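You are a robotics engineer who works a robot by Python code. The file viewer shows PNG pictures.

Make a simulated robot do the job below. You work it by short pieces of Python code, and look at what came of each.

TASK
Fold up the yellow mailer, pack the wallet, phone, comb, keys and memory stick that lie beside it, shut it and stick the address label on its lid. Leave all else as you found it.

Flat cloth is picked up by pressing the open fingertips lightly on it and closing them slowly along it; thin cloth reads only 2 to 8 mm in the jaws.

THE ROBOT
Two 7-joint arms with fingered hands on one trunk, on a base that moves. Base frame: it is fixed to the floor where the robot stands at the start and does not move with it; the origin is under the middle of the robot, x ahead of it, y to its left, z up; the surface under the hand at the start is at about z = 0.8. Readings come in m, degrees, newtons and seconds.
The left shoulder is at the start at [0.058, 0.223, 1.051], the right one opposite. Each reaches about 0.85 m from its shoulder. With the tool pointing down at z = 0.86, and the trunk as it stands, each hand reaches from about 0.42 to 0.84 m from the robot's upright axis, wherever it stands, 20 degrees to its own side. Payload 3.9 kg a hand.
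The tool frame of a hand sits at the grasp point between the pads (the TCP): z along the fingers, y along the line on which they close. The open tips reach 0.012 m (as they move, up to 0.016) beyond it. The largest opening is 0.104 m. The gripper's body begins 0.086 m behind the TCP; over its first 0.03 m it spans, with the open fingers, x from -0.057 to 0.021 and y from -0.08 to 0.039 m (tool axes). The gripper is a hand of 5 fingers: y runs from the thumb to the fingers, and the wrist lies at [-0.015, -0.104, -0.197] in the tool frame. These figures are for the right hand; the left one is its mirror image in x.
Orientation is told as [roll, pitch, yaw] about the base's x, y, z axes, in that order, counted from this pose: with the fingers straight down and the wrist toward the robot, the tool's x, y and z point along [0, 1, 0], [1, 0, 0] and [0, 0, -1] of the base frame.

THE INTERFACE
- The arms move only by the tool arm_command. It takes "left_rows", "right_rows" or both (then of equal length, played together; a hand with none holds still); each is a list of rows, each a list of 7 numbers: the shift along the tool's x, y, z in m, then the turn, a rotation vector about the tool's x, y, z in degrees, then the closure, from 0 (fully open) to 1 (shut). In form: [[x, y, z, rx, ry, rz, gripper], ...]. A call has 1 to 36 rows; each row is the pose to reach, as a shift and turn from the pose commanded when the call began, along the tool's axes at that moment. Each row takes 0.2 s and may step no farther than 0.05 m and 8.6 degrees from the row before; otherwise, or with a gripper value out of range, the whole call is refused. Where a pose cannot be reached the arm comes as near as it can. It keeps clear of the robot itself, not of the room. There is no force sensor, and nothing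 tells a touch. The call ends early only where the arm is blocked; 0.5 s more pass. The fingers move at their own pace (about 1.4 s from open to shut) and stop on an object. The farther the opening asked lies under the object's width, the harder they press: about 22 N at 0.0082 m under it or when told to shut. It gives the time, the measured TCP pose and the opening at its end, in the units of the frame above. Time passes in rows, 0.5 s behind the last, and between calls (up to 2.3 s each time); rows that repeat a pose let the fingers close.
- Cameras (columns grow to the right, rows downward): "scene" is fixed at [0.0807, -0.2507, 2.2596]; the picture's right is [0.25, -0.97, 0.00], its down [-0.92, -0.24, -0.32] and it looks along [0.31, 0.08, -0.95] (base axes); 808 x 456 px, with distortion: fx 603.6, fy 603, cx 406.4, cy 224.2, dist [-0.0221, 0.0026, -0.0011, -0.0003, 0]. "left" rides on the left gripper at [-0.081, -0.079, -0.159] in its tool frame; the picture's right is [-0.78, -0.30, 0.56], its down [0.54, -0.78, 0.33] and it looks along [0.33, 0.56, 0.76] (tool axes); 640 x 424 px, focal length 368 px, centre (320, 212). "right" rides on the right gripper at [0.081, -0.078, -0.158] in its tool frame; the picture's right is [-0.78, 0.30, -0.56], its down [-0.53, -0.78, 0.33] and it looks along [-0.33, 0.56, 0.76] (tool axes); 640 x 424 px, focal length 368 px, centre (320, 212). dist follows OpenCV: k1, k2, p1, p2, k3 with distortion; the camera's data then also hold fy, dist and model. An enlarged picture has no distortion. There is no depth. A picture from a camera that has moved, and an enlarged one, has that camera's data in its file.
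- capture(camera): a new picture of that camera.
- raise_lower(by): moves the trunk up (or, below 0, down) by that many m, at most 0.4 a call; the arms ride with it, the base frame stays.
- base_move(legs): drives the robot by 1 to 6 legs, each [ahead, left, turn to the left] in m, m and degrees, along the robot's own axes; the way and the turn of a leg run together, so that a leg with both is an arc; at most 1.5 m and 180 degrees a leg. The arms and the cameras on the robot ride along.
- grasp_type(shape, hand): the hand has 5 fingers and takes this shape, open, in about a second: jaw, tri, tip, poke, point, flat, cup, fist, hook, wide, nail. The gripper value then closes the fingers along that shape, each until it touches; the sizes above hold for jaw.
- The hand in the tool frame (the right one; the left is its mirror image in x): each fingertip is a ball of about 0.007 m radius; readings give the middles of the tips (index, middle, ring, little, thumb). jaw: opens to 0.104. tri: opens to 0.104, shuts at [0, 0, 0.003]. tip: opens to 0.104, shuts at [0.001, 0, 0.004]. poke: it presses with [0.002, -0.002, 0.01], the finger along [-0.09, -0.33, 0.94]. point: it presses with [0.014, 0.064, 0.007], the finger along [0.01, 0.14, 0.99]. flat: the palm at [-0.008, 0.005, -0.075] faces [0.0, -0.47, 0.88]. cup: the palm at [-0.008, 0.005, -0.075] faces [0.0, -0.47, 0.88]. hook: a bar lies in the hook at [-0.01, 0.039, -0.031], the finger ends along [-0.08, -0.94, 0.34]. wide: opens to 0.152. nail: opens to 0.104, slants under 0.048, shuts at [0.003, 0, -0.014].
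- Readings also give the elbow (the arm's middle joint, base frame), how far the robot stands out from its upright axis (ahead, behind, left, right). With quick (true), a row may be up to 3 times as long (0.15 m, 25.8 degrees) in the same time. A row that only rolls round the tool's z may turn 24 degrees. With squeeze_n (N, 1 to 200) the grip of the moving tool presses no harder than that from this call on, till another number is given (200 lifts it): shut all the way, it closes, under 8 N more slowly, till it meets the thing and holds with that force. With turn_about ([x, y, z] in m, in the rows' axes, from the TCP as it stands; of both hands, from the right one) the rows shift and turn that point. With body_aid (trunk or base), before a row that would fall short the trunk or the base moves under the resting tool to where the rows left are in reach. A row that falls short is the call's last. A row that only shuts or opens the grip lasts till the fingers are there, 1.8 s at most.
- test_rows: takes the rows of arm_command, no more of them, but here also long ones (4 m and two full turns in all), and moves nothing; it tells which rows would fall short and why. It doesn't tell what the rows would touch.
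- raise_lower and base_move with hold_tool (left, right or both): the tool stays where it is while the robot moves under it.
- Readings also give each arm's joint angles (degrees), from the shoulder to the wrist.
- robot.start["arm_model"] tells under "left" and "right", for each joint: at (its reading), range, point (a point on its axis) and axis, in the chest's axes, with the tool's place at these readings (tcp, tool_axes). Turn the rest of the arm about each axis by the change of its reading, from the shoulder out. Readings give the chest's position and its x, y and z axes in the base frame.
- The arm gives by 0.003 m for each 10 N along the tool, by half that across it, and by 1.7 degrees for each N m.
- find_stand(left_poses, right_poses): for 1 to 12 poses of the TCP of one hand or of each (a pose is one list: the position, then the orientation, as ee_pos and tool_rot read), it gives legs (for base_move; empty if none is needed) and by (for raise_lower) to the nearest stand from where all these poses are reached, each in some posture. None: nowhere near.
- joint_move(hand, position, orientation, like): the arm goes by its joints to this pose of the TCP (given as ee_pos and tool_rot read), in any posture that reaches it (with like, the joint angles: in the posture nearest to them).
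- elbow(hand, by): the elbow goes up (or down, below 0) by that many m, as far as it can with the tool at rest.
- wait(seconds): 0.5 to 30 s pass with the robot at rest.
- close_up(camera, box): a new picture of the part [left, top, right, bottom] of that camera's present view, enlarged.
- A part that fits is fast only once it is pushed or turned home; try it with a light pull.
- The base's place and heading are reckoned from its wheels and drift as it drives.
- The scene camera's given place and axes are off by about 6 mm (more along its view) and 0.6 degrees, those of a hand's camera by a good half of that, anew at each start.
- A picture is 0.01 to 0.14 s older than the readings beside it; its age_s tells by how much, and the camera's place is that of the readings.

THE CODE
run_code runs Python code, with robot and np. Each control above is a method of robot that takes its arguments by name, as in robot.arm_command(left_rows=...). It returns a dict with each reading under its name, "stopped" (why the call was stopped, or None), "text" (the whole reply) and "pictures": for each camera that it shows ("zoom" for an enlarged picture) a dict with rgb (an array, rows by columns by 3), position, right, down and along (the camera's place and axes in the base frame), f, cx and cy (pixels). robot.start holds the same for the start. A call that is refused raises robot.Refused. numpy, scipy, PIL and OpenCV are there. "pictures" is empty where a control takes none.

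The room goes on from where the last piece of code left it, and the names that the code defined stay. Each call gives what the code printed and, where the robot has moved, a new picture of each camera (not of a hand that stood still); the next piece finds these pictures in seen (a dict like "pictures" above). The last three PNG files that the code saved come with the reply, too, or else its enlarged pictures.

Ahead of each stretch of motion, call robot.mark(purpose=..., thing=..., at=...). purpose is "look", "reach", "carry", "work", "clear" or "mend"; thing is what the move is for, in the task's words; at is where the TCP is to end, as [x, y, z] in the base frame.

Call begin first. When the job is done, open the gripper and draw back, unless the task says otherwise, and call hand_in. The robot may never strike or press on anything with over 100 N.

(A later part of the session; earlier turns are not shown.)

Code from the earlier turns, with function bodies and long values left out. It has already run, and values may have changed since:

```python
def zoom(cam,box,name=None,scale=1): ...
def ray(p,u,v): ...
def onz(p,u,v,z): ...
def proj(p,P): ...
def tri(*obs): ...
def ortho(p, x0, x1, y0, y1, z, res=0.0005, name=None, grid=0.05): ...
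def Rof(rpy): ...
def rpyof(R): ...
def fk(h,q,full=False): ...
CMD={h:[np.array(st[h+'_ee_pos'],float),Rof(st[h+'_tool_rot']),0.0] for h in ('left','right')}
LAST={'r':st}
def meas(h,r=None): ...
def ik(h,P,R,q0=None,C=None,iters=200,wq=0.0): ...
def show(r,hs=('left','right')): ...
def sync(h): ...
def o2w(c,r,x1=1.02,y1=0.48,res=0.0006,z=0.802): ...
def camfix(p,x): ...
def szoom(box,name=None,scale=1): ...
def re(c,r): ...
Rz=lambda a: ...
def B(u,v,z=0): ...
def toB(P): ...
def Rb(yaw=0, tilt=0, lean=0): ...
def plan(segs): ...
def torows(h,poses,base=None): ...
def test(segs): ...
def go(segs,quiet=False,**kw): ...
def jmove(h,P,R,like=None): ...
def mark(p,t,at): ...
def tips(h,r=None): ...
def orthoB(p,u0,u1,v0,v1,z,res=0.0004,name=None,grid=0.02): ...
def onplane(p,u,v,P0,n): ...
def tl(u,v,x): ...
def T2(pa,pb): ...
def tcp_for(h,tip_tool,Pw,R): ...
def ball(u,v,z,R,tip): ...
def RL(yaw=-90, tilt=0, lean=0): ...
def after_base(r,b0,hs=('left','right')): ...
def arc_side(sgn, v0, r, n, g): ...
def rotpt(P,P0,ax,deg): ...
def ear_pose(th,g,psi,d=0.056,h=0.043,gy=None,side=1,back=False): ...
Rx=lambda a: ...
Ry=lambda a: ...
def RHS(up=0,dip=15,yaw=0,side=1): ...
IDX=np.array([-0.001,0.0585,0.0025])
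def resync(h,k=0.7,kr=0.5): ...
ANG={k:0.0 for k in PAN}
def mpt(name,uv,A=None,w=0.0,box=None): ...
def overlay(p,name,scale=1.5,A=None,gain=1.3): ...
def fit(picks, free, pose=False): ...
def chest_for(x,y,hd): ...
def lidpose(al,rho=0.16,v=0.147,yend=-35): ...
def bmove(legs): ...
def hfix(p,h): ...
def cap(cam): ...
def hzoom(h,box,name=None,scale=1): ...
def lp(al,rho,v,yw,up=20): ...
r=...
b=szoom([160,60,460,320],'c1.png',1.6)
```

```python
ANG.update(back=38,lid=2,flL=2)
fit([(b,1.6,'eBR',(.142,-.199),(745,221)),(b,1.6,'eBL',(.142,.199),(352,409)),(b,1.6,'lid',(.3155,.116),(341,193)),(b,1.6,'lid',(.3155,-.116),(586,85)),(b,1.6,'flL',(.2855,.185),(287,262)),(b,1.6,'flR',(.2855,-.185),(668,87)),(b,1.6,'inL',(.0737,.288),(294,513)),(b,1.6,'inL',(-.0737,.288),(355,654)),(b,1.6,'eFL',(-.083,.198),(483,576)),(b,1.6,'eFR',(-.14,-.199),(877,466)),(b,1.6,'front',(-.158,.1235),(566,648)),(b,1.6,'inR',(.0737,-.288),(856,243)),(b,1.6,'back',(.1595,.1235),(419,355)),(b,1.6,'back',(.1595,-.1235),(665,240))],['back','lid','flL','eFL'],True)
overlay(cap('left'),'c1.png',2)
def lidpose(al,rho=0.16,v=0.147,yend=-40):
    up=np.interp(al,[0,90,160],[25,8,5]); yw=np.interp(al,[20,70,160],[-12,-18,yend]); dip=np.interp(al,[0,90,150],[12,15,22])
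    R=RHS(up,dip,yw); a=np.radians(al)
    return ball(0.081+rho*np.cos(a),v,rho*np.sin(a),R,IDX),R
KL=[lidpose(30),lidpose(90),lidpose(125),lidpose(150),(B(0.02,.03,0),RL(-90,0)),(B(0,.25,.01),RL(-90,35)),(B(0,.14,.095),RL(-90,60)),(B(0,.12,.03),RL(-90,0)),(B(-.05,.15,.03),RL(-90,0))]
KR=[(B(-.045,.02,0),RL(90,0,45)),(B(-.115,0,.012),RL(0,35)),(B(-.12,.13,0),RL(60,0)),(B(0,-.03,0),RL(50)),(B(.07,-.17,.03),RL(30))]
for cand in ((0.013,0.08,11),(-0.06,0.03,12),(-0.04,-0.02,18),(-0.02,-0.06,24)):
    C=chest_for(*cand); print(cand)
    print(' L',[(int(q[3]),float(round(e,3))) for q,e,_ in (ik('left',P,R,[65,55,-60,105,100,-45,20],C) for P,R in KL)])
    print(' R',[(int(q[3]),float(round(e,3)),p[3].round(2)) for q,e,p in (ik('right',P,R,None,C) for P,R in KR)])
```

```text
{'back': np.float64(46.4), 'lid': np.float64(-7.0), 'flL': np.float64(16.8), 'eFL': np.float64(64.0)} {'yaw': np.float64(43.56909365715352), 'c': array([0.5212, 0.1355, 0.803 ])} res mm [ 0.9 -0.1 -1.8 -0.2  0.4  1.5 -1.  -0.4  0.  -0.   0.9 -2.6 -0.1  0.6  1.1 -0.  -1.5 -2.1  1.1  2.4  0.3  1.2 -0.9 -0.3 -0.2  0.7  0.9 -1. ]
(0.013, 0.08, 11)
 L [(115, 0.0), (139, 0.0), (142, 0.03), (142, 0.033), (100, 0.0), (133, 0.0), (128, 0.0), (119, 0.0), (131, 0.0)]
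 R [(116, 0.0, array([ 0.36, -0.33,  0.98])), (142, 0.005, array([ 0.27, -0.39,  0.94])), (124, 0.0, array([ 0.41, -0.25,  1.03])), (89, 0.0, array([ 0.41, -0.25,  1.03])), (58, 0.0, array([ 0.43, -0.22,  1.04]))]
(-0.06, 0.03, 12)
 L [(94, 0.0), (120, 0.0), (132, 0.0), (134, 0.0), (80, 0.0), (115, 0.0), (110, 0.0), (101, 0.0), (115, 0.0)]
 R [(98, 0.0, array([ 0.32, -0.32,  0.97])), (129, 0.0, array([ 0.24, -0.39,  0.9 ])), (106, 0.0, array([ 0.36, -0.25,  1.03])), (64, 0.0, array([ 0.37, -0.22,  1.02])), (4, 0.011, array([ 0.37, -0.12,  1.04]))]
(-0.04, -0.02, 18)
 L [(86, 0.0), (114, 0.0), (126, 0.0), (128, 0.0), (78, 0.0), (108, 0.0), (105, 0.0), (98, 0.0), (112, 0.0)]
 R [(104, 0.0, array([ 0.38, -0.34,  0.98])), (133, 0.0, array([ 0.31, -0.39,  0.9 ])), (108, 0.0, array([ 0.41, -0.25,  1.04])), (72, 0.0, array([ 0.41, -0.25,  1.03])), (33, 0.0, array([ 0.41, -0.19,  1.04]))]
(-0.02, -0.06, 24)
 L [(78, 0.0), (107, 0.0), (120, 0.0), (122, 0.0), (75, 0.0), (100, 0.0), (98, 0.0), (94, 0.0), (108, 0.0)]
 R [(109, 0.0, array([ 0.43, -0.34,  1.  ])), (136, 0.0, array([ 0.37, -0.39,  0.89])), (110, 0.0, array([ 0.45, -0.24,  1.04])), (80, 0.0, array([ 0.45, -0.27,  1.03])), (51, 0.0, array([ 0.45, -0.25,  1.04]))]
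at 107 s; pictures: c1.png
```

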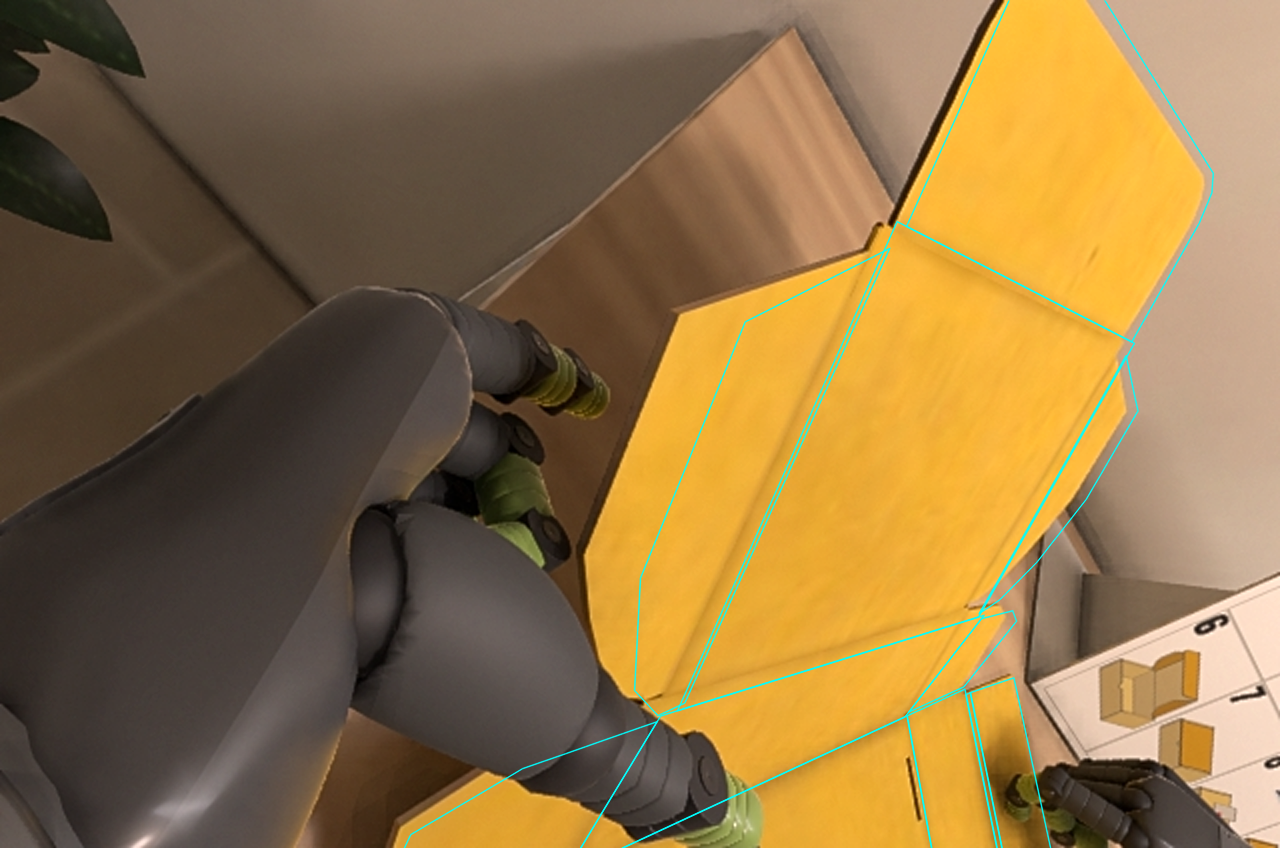

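```python
ANG.update(back=42,lid=-2,flL=2)
Rh=RL(90,0,45)
TN=np.array([0,0,-0.014])
mark('reach','yellow mailer',ball(-.04,.02,.022,Rh,TN))
r=go([{'r':(CMD['right'][0]+[0,0,0.025],None,None),'n':1},{'r':(ball(-.04,.02,.028,Rh,TN),Rh,0.7)}])
resync('right'); resync('left')
def leg_to(x,y,hd):
    b=LAST['r']['robot x, y, heading']; th=hd-b[2]; d=Rz(-(b[2]+th/2))@np.array([x-b[0],y-b[1],0])
    return [float(d[0]),float(d[1]),float(th)]
r=robot.base_move(legs=[leg_to(-0.03,-0.035,20)],hold_tool='both'); show(r); print(r['robot x, y, heading'],r['right_elbow'])
print([toB(t) for t in tips('right')[[0,4]]])
overlay(cap('left'),'c1.png',2); overlay(cap('right'),'c2.png',2)
```

```text
right [0.4842 0.1285 0.8191] [-45.3, -0.1, 133.2] gap 0.031 err mm [-1.4 -0.7 -2. ] deg [ 0.3 -0.1 -0.4] q [81.9, 51.1, -84.0, 116.4, 97.0, -34.5, -84.2]
left [0.5466 0.3671 0.8904] [-75.8, 24.5, 35.2] gap 0.0967 err mm [ 1.  -0.2 -0.2] deg [-0.3  0.2 -0.2] q [80.9, 51.6, -76.0, 79.6, 112.7, -27.6, 64.4]
right [0.4841 0.1274 0.817 ] [-44.9, -0.1, 133.1] gap 0.031 err mm [-0.5 -1.3 -2.7] deg [-0.1  0.2 -0.3] q [84.4, 42.2, -85.2, 105.5, 88.7, -32.8, -72.3]
[-0.027, -0.0366, 19.8] [0.4026, -0.3358, 0.9869]
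[array([-0.0442,  0.0428,  0.0233]), array([-0.0445, -0.0033,  0.0226])]
at 114 s; pictures: scene, right, left, c1.png, c2.png
```

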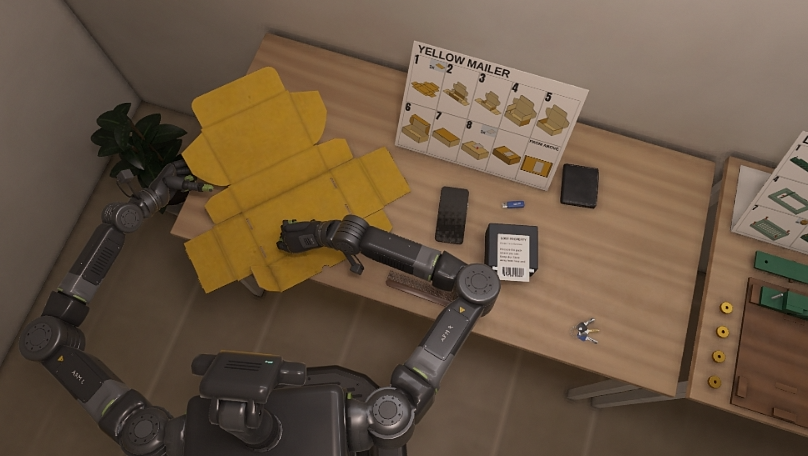

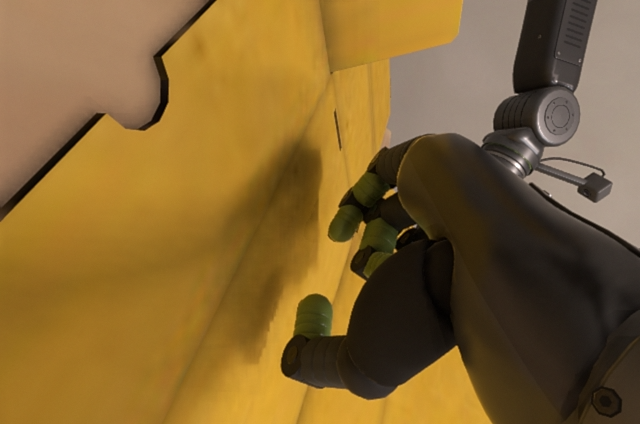

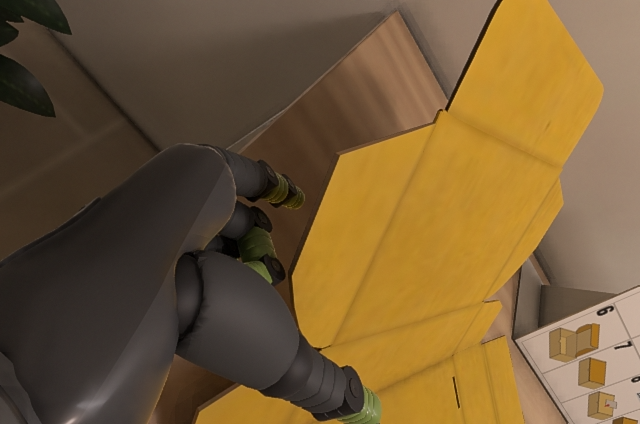

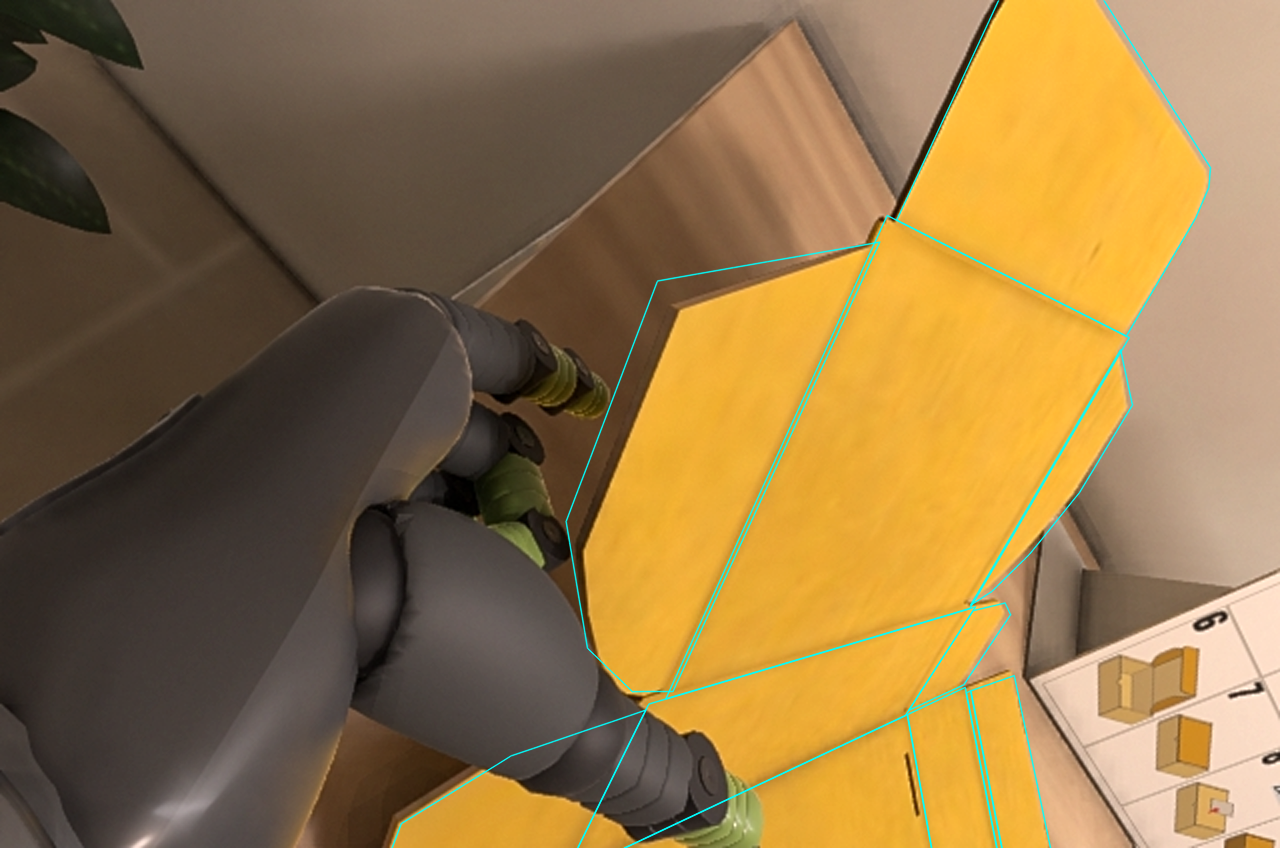

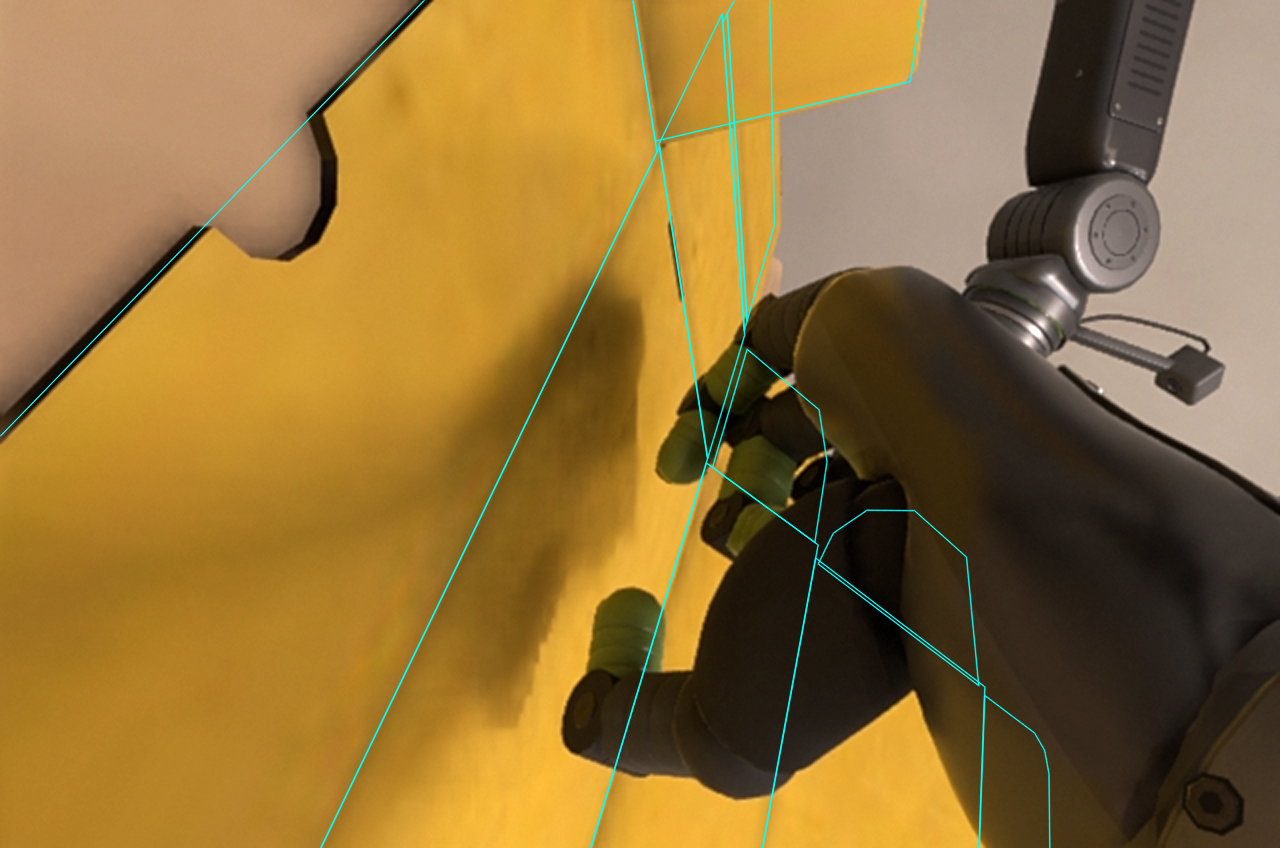

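```python
resync('right',0.8); resync('left',0.6)
def lidpose(al,rho=0.16,v=0.147,yend=-35):
    up=np.interp(al,[0,90,160],[25,8,5]); yw=np.interp(al,[20,70,160],[-10,-14,yend]); dip=np.interp(al,[0,90,150],[12,15,22])
    R=RHS(up,dip,yw); a=np.radians(al)
    return ball(0.081+rho*np.cos(a),v,rho*np.sin(a),R,IDX),R
mark('work','yellow mailer',lidpose(100)[0])
r=go([{'r':(ball(-.038,.02,.002,Rh,TN),None,None),'l':lidpose(33),'v':0.008}])
print(r['right_fingertips'],[toB(t) for t in tips('right')[[0,4]]])
e=meas('right')[0]-CMD['right'][0]
if e[2]>0.002:
    r=go([{'l':lidpose(al)} for al in (40,48,56,64,72,80,87,94,100)])
    ANG.update(back=95,lid=6,flL=24)
    b=szoom([160,60,460,320]); overlay(b,'c1.png',1.6)
```

```text
left [0.5291 0.3581 0.9095] [-76.5, 18.7, 36.6] gap 0.0967 err mm [-0.6 -0.9  1.4] deg [-0.5  0.2 -0.2] q [82.9, 56.3, -79.8, 88.7, 103.6, -19.3, 73.0]
right [0.4863 0.1291 0.8016] [-45.3, -0.3, 133.1] gap 0.0322 err mm [-0.7 -1.5  6.5] deg [ 0.4 -0.  -0.1] q [82.2, 41.4, -85.4, 103.8, 88.5, -31.2, -74.4]
[[0.0021, 0.0232, -0.0148], [-0.0092, -0.0045, -0.0471], [-0.0253, -0.0069, -0.0553], [-0.0368, -0.0082, -0.0618], [0.0013, -0.0229, -0.0161]] [array([-0.0415,  0.0427,  0.0076]), array([-0.0422, -0.0034,  0.0089])]
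left [0.4032 0.2575 0.9706] [-73.7, 7.2, 24.8] gap 0.0953 err mm [-1.3  0.7  2.9] deg [ 0.  -0.1  0.1] q [89.3, 71.8, -83.2, 121.1, 83.3, -16.4, 88.4]
at 118 s; pictures: scene, right, left, c1.png
```

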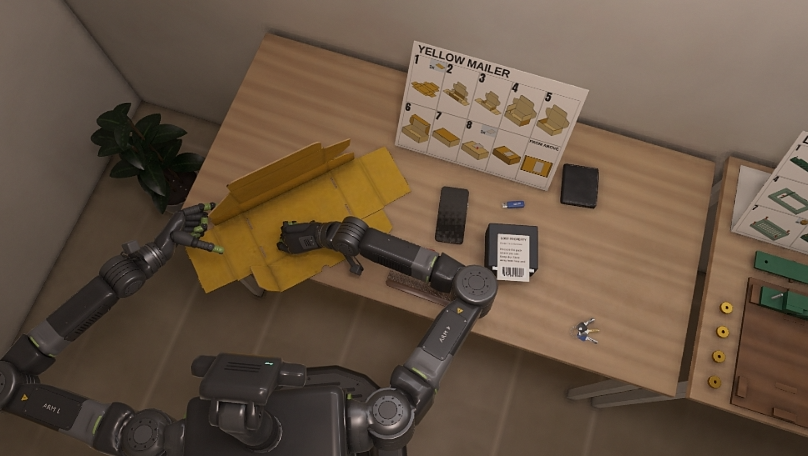

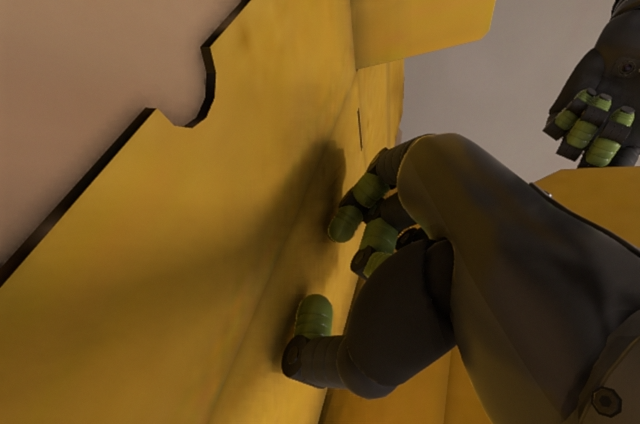

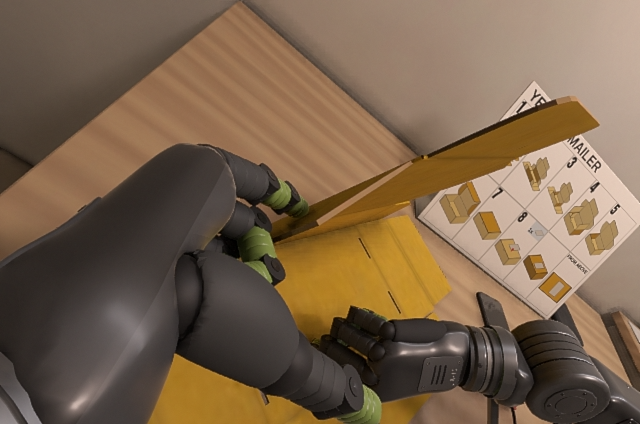

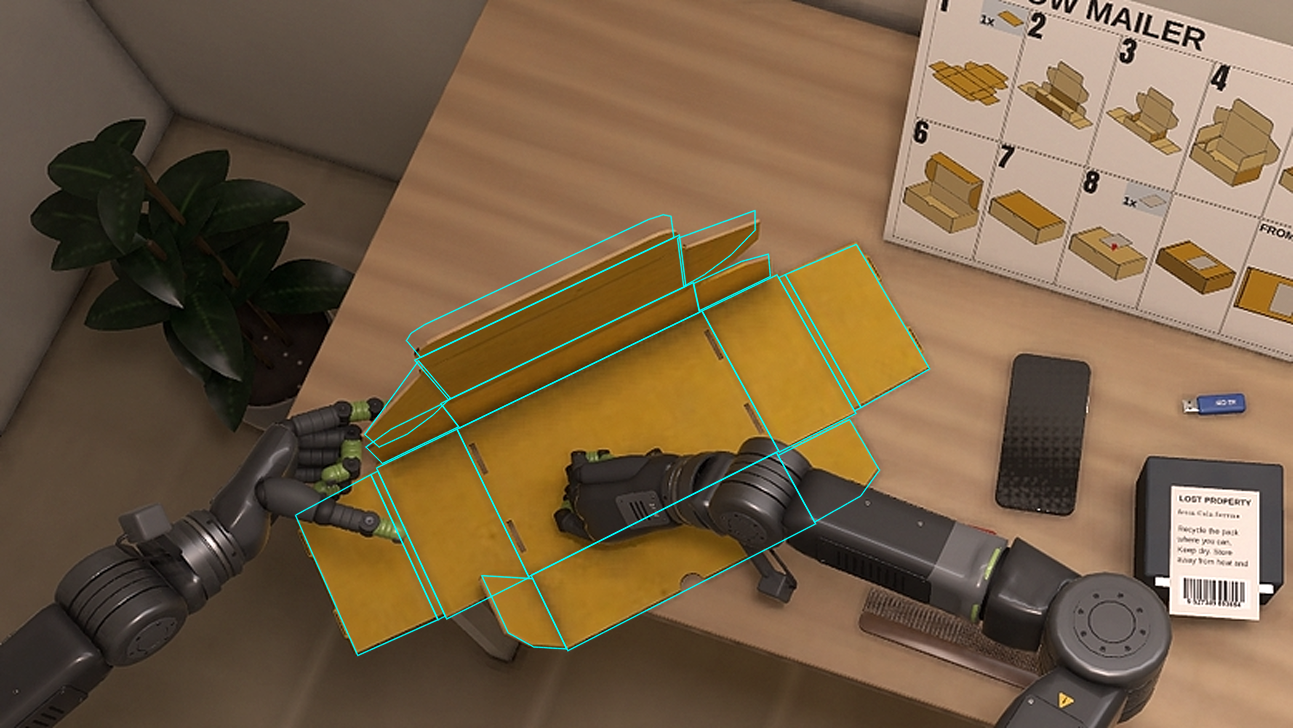

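```python
mark('work','yellow mailer',lidpose(136)[0])
r=go([{'l':lidpose(al)} for al in (107,114,121,127,132,136)])
ANG.update(back=130,lid=9,flL=24)
b=szoom([160,100,460,320]); overlay(b,'c1.png',1.6)
overlay(cap('left'),'c2.png',2)
```

```text
left [0.3373 0.2059 0.9221] [-69.8, 5.9, 16.3] gap 0.0923 err mm [-1.2  1.2  2.3] deg [-0.3  0.2  0.1] q [83.1, 75.7, -85.9, 131.4, 78.7, -13.4, 82.5]
at 121 s; pictures: scene, left, c1.png, c2.png
```

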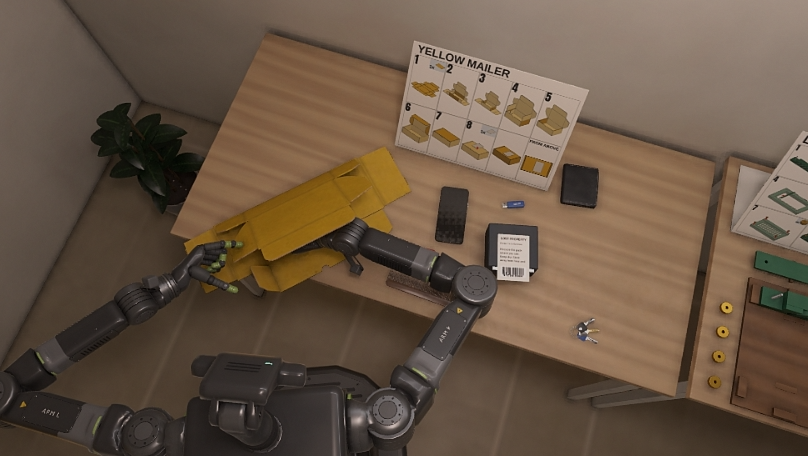

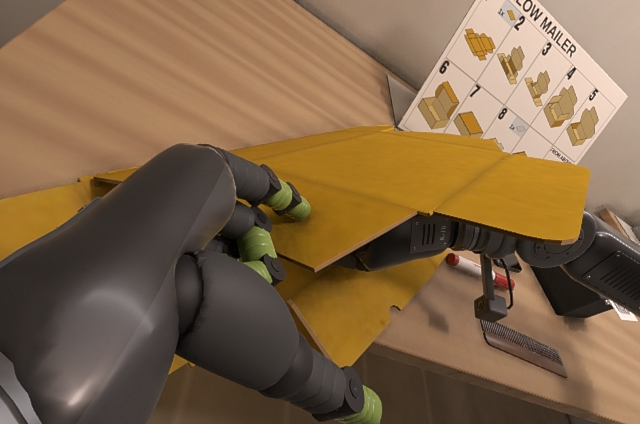

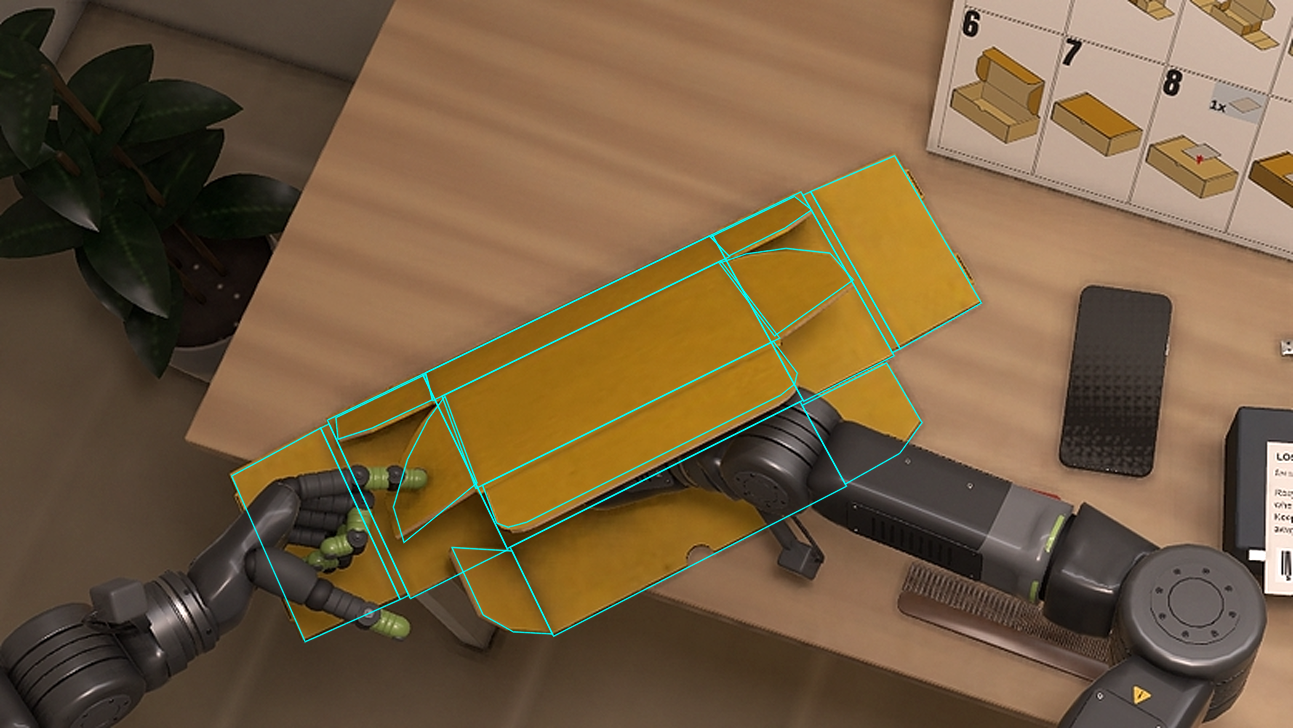

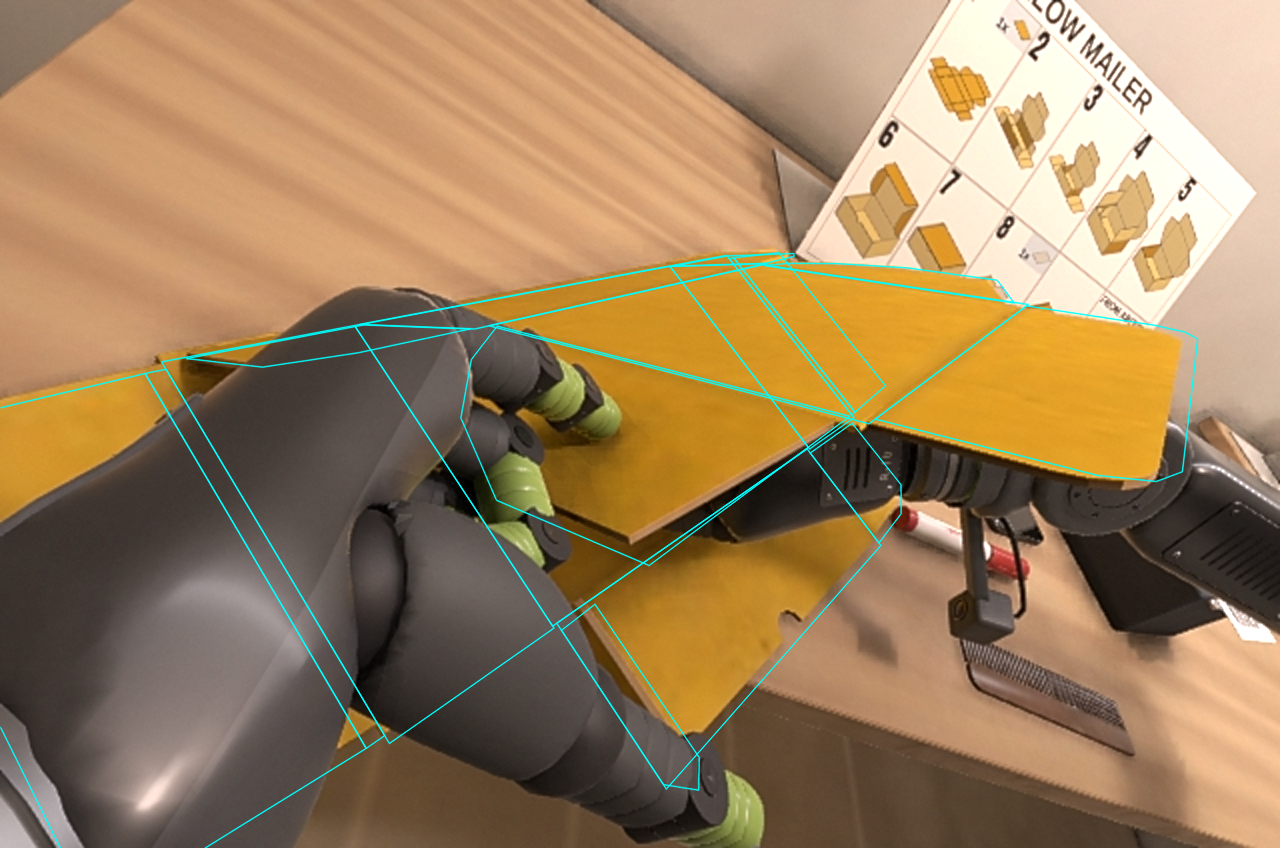

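```python
mark('clear','yellow mailer',lidpose(78)[0])
r=go([{'l':lidpose(al)} for al in (129,120,110,101,93,85,78)])
ANG.update(back=90,lid=3,flL=8)
b=szoom([160,100,460,320]); overlay(b,'c1.png',1.6)
L=cap('left');overlay(L,'c2.png',2)
```

```text
left [0.4506 0.2945 0.9711] [-75.4, 9.9, 30.3] gap 0.0921 err mm [-0.9  0.6  1.8] deg [-0.2 -0.1  0. ] q [91.0, 67.4, -84.3, 112.1, 82.8, -16.9, 92.6]
at 124 s; pictures: scene, left, c1.png, c2.png
```

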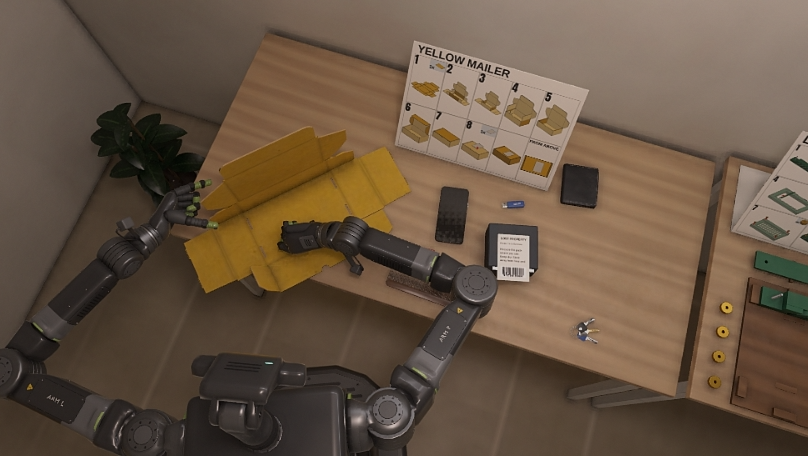

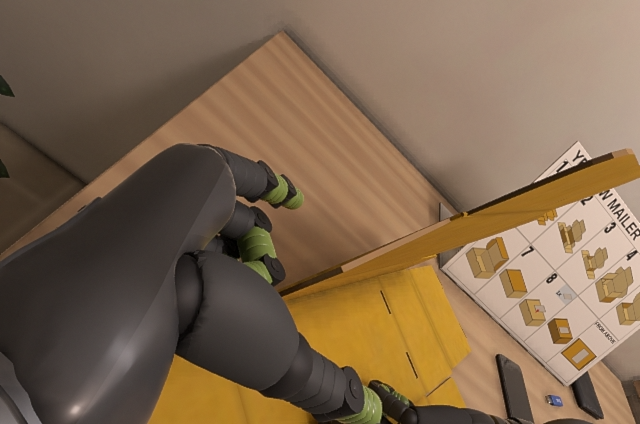

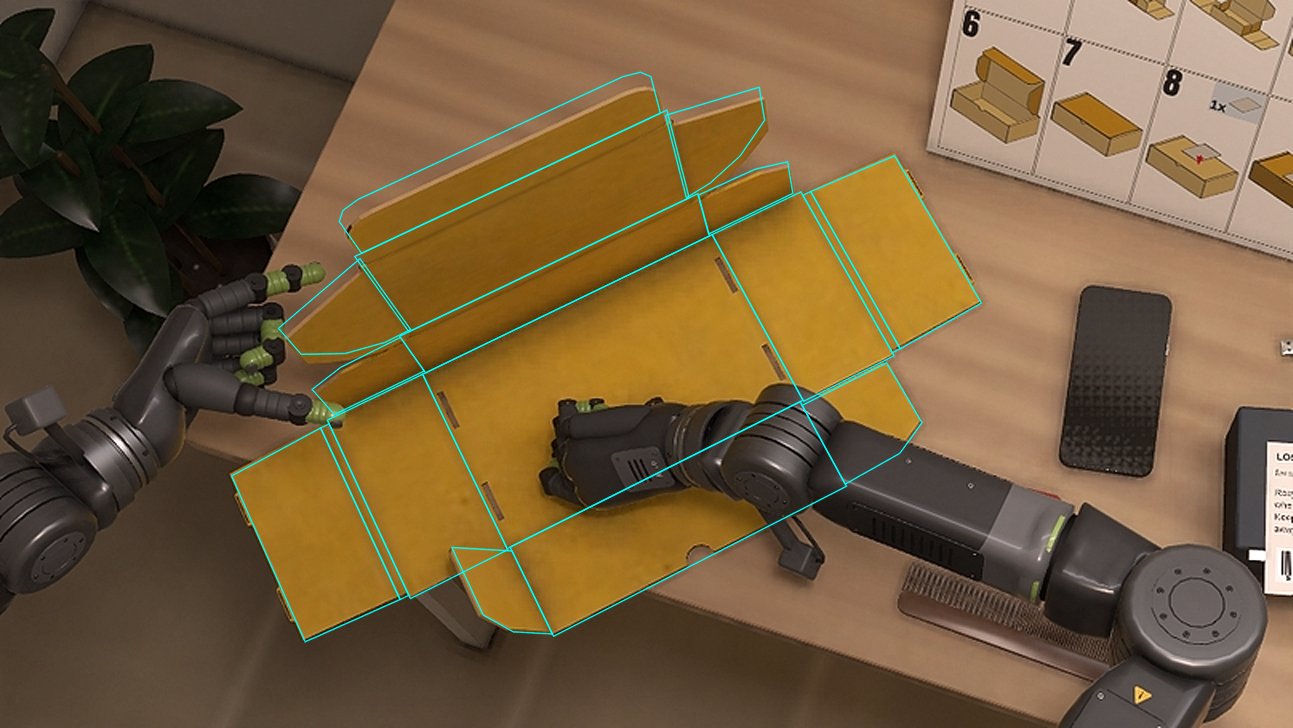

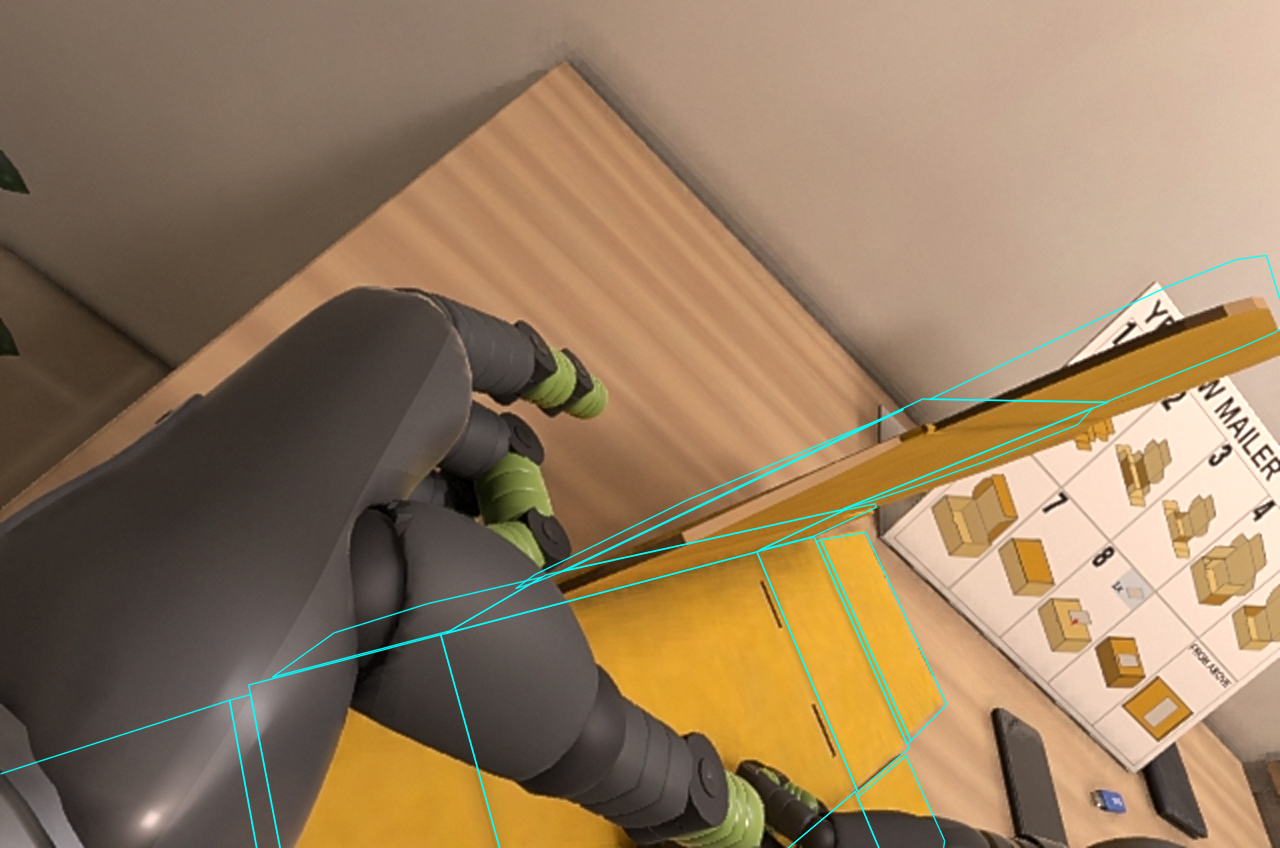

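```python
THO=np.array([0,-0.060,0.002])
print(toB(tips('left')[4]))
R=RHS(8,15,-5)
mark('work','yellow mailer',ball(.117,.166,.165,R,THO))
segs=[{'l':(ball(.045,.166,.17,R,THO),R,0)},{'l':(ball(.117,.166,.165,R,THO),R,0),'v':0.02},{'l':(ball(.04,.185,.165,R,THO),R,0),'v':0.025}]
test(segs); r=go(segs)
ANG.update(back=88,lid=0,flL=0)
b=szoom([160,100,460,320]); overlay(b,'c1.png',1.6)
L=cap('left');overlay(L,'c2.png',2)
```

```text
[0.0001 0.1757 0.1777]
10 rows: every row is in reach
left fingertips at the last pose, as now bent (base frame): [[0.511, 0.372, 0.953], [0.432, 0.37, 0.965], [0.421, 0.376, 0.952], [0.413, 0.382, 0.943], [0.422, 0.296, 0.969]]
left [0.4644 0.337  0.959 ] [-74.9, 7.9, 40.6] gap 0.092 err mm [-2.1 -0.3 -1.5] deg [-0.1  0.1 -0. ] q [83.1, 68.4, -77.4, 111.8, 52.8, -19.2, 119.4]
at 128 s; pictures: scene, left, c1.png, c2.png
```

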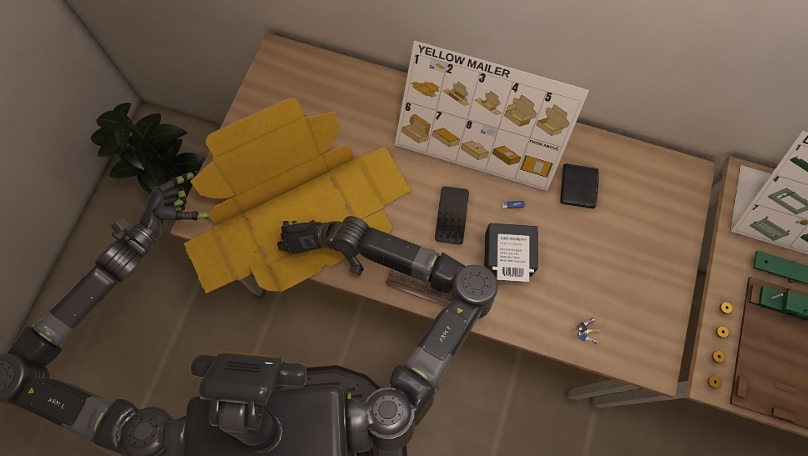

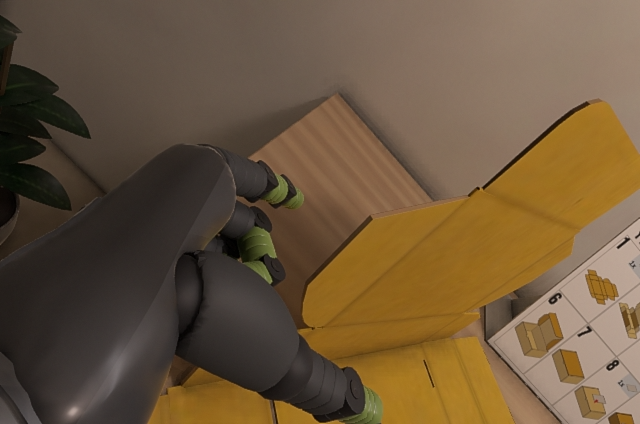

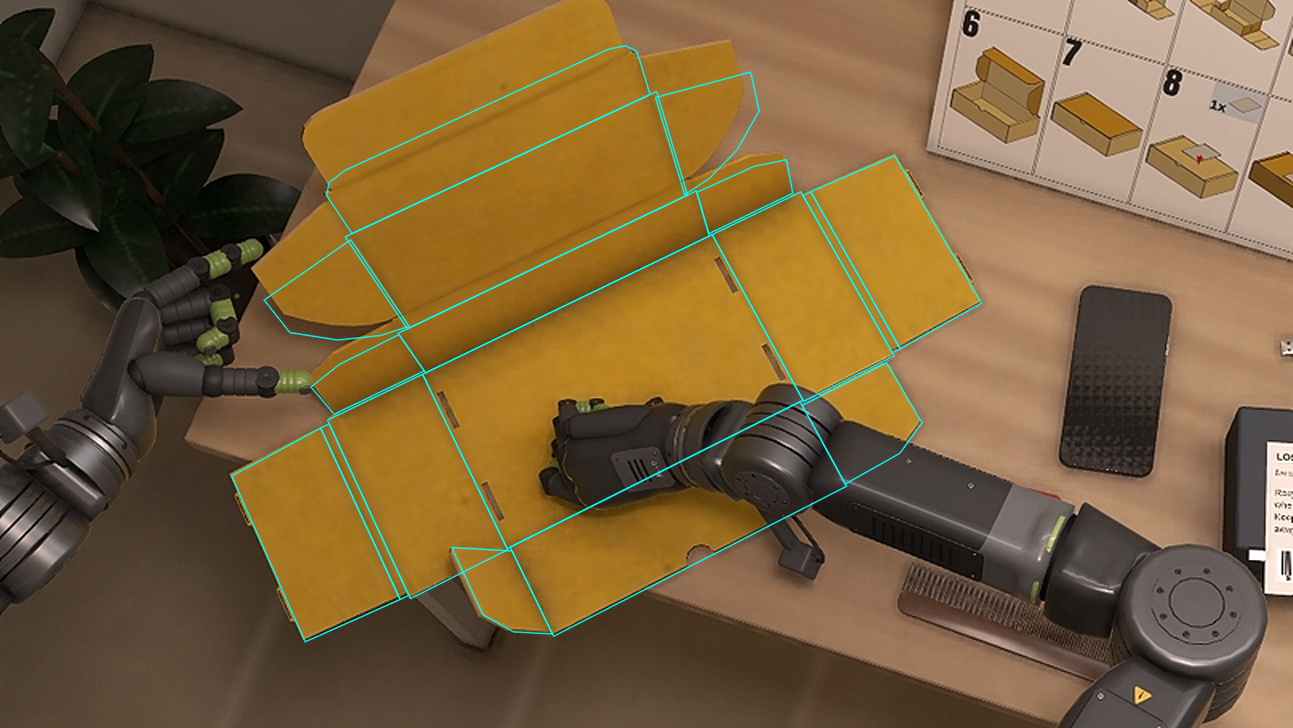

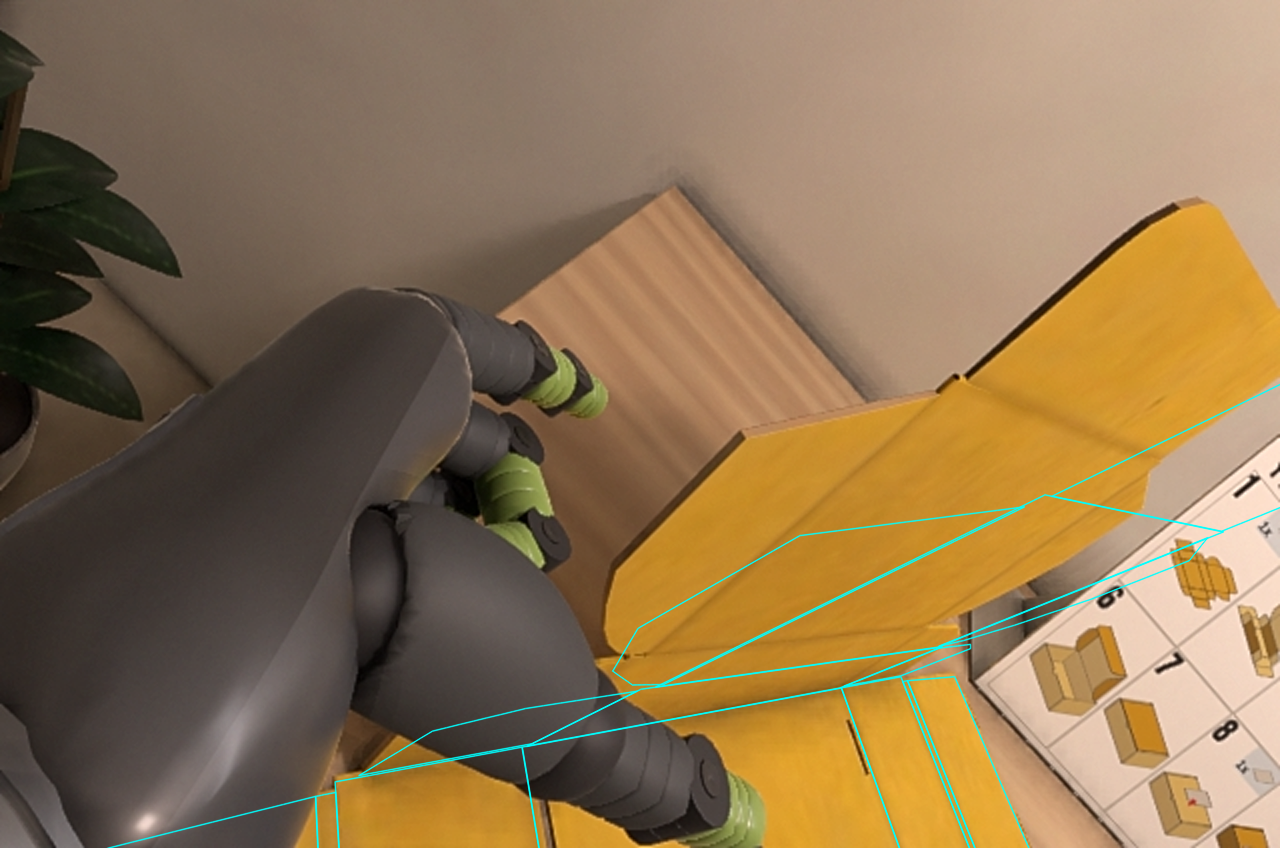

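```python
ANG.update(back=80,lid=-1,flL=0)
def arc_in(sgn,v0,r,n,g):
    g=np.radians(g); return sgn*(v0+r*np.cos(g)-n*np.sin(g)), r*np.sin(g)+n*np.cos(g)
R=RL(-100,-5,0)
def earin(g): 
    v,z=arc_in(1,.1235,.056,.009,g); return (ball(-.124,v,z,R,IDX),R,0)
segs=[{'l':(ball(.02,.235,.165,RHS(8,25,-5),THO),RHS(8,25,-5),0)},{'l':(ball(-.124,.132,.10,R,IDX),R,0)},{'l':earin(72),'v':0.02}]+[{'l':earin(g)} for g in (58,44,30,16,2,-12)]
test(segs)
mark('work','yellow mailer',earin(-12)[0])
r=go(segs); show(r,['right'])
ANG['eFL']=-12
b=szoom([160,170,360,320]); overlay(b,'c1.png',1.6)
overlay(cap('right'),'c2.png',2)
```

```text
26 rows: every row is in reach
left fingertips at the last pose, as now bent (base frame): [[0.307, 0.181, 0.802], [0.283, 0.234, 0.856], [0.295, 0.244, 0.864], [0.305, 0.251, 0.871], [0.242, 0.279, 0.813]]
left [0.275  0.2287 0.808 ] [-0.1, 4.8, -56.3] gap 0.0911 err mm [-0.9 -0.8  0.3] deg [-0.2 -0.   0.1] q [93.0, 61.7, -90.1, 128.1, 90.1, -55.8, -11.5]
right [0.4864 0.1308 0.8012] [-45.1, -0.4, 133.1] gap 0.03 err mm [-0.6  0.2  6.1] deg [ 0.3  0.2 -0.1] q [82.1, 41.2, -85.3, 103.4, 88.8, -31.3, -74.7]
at 137 s; pictures: scene, left, c1.png, c2.png
```

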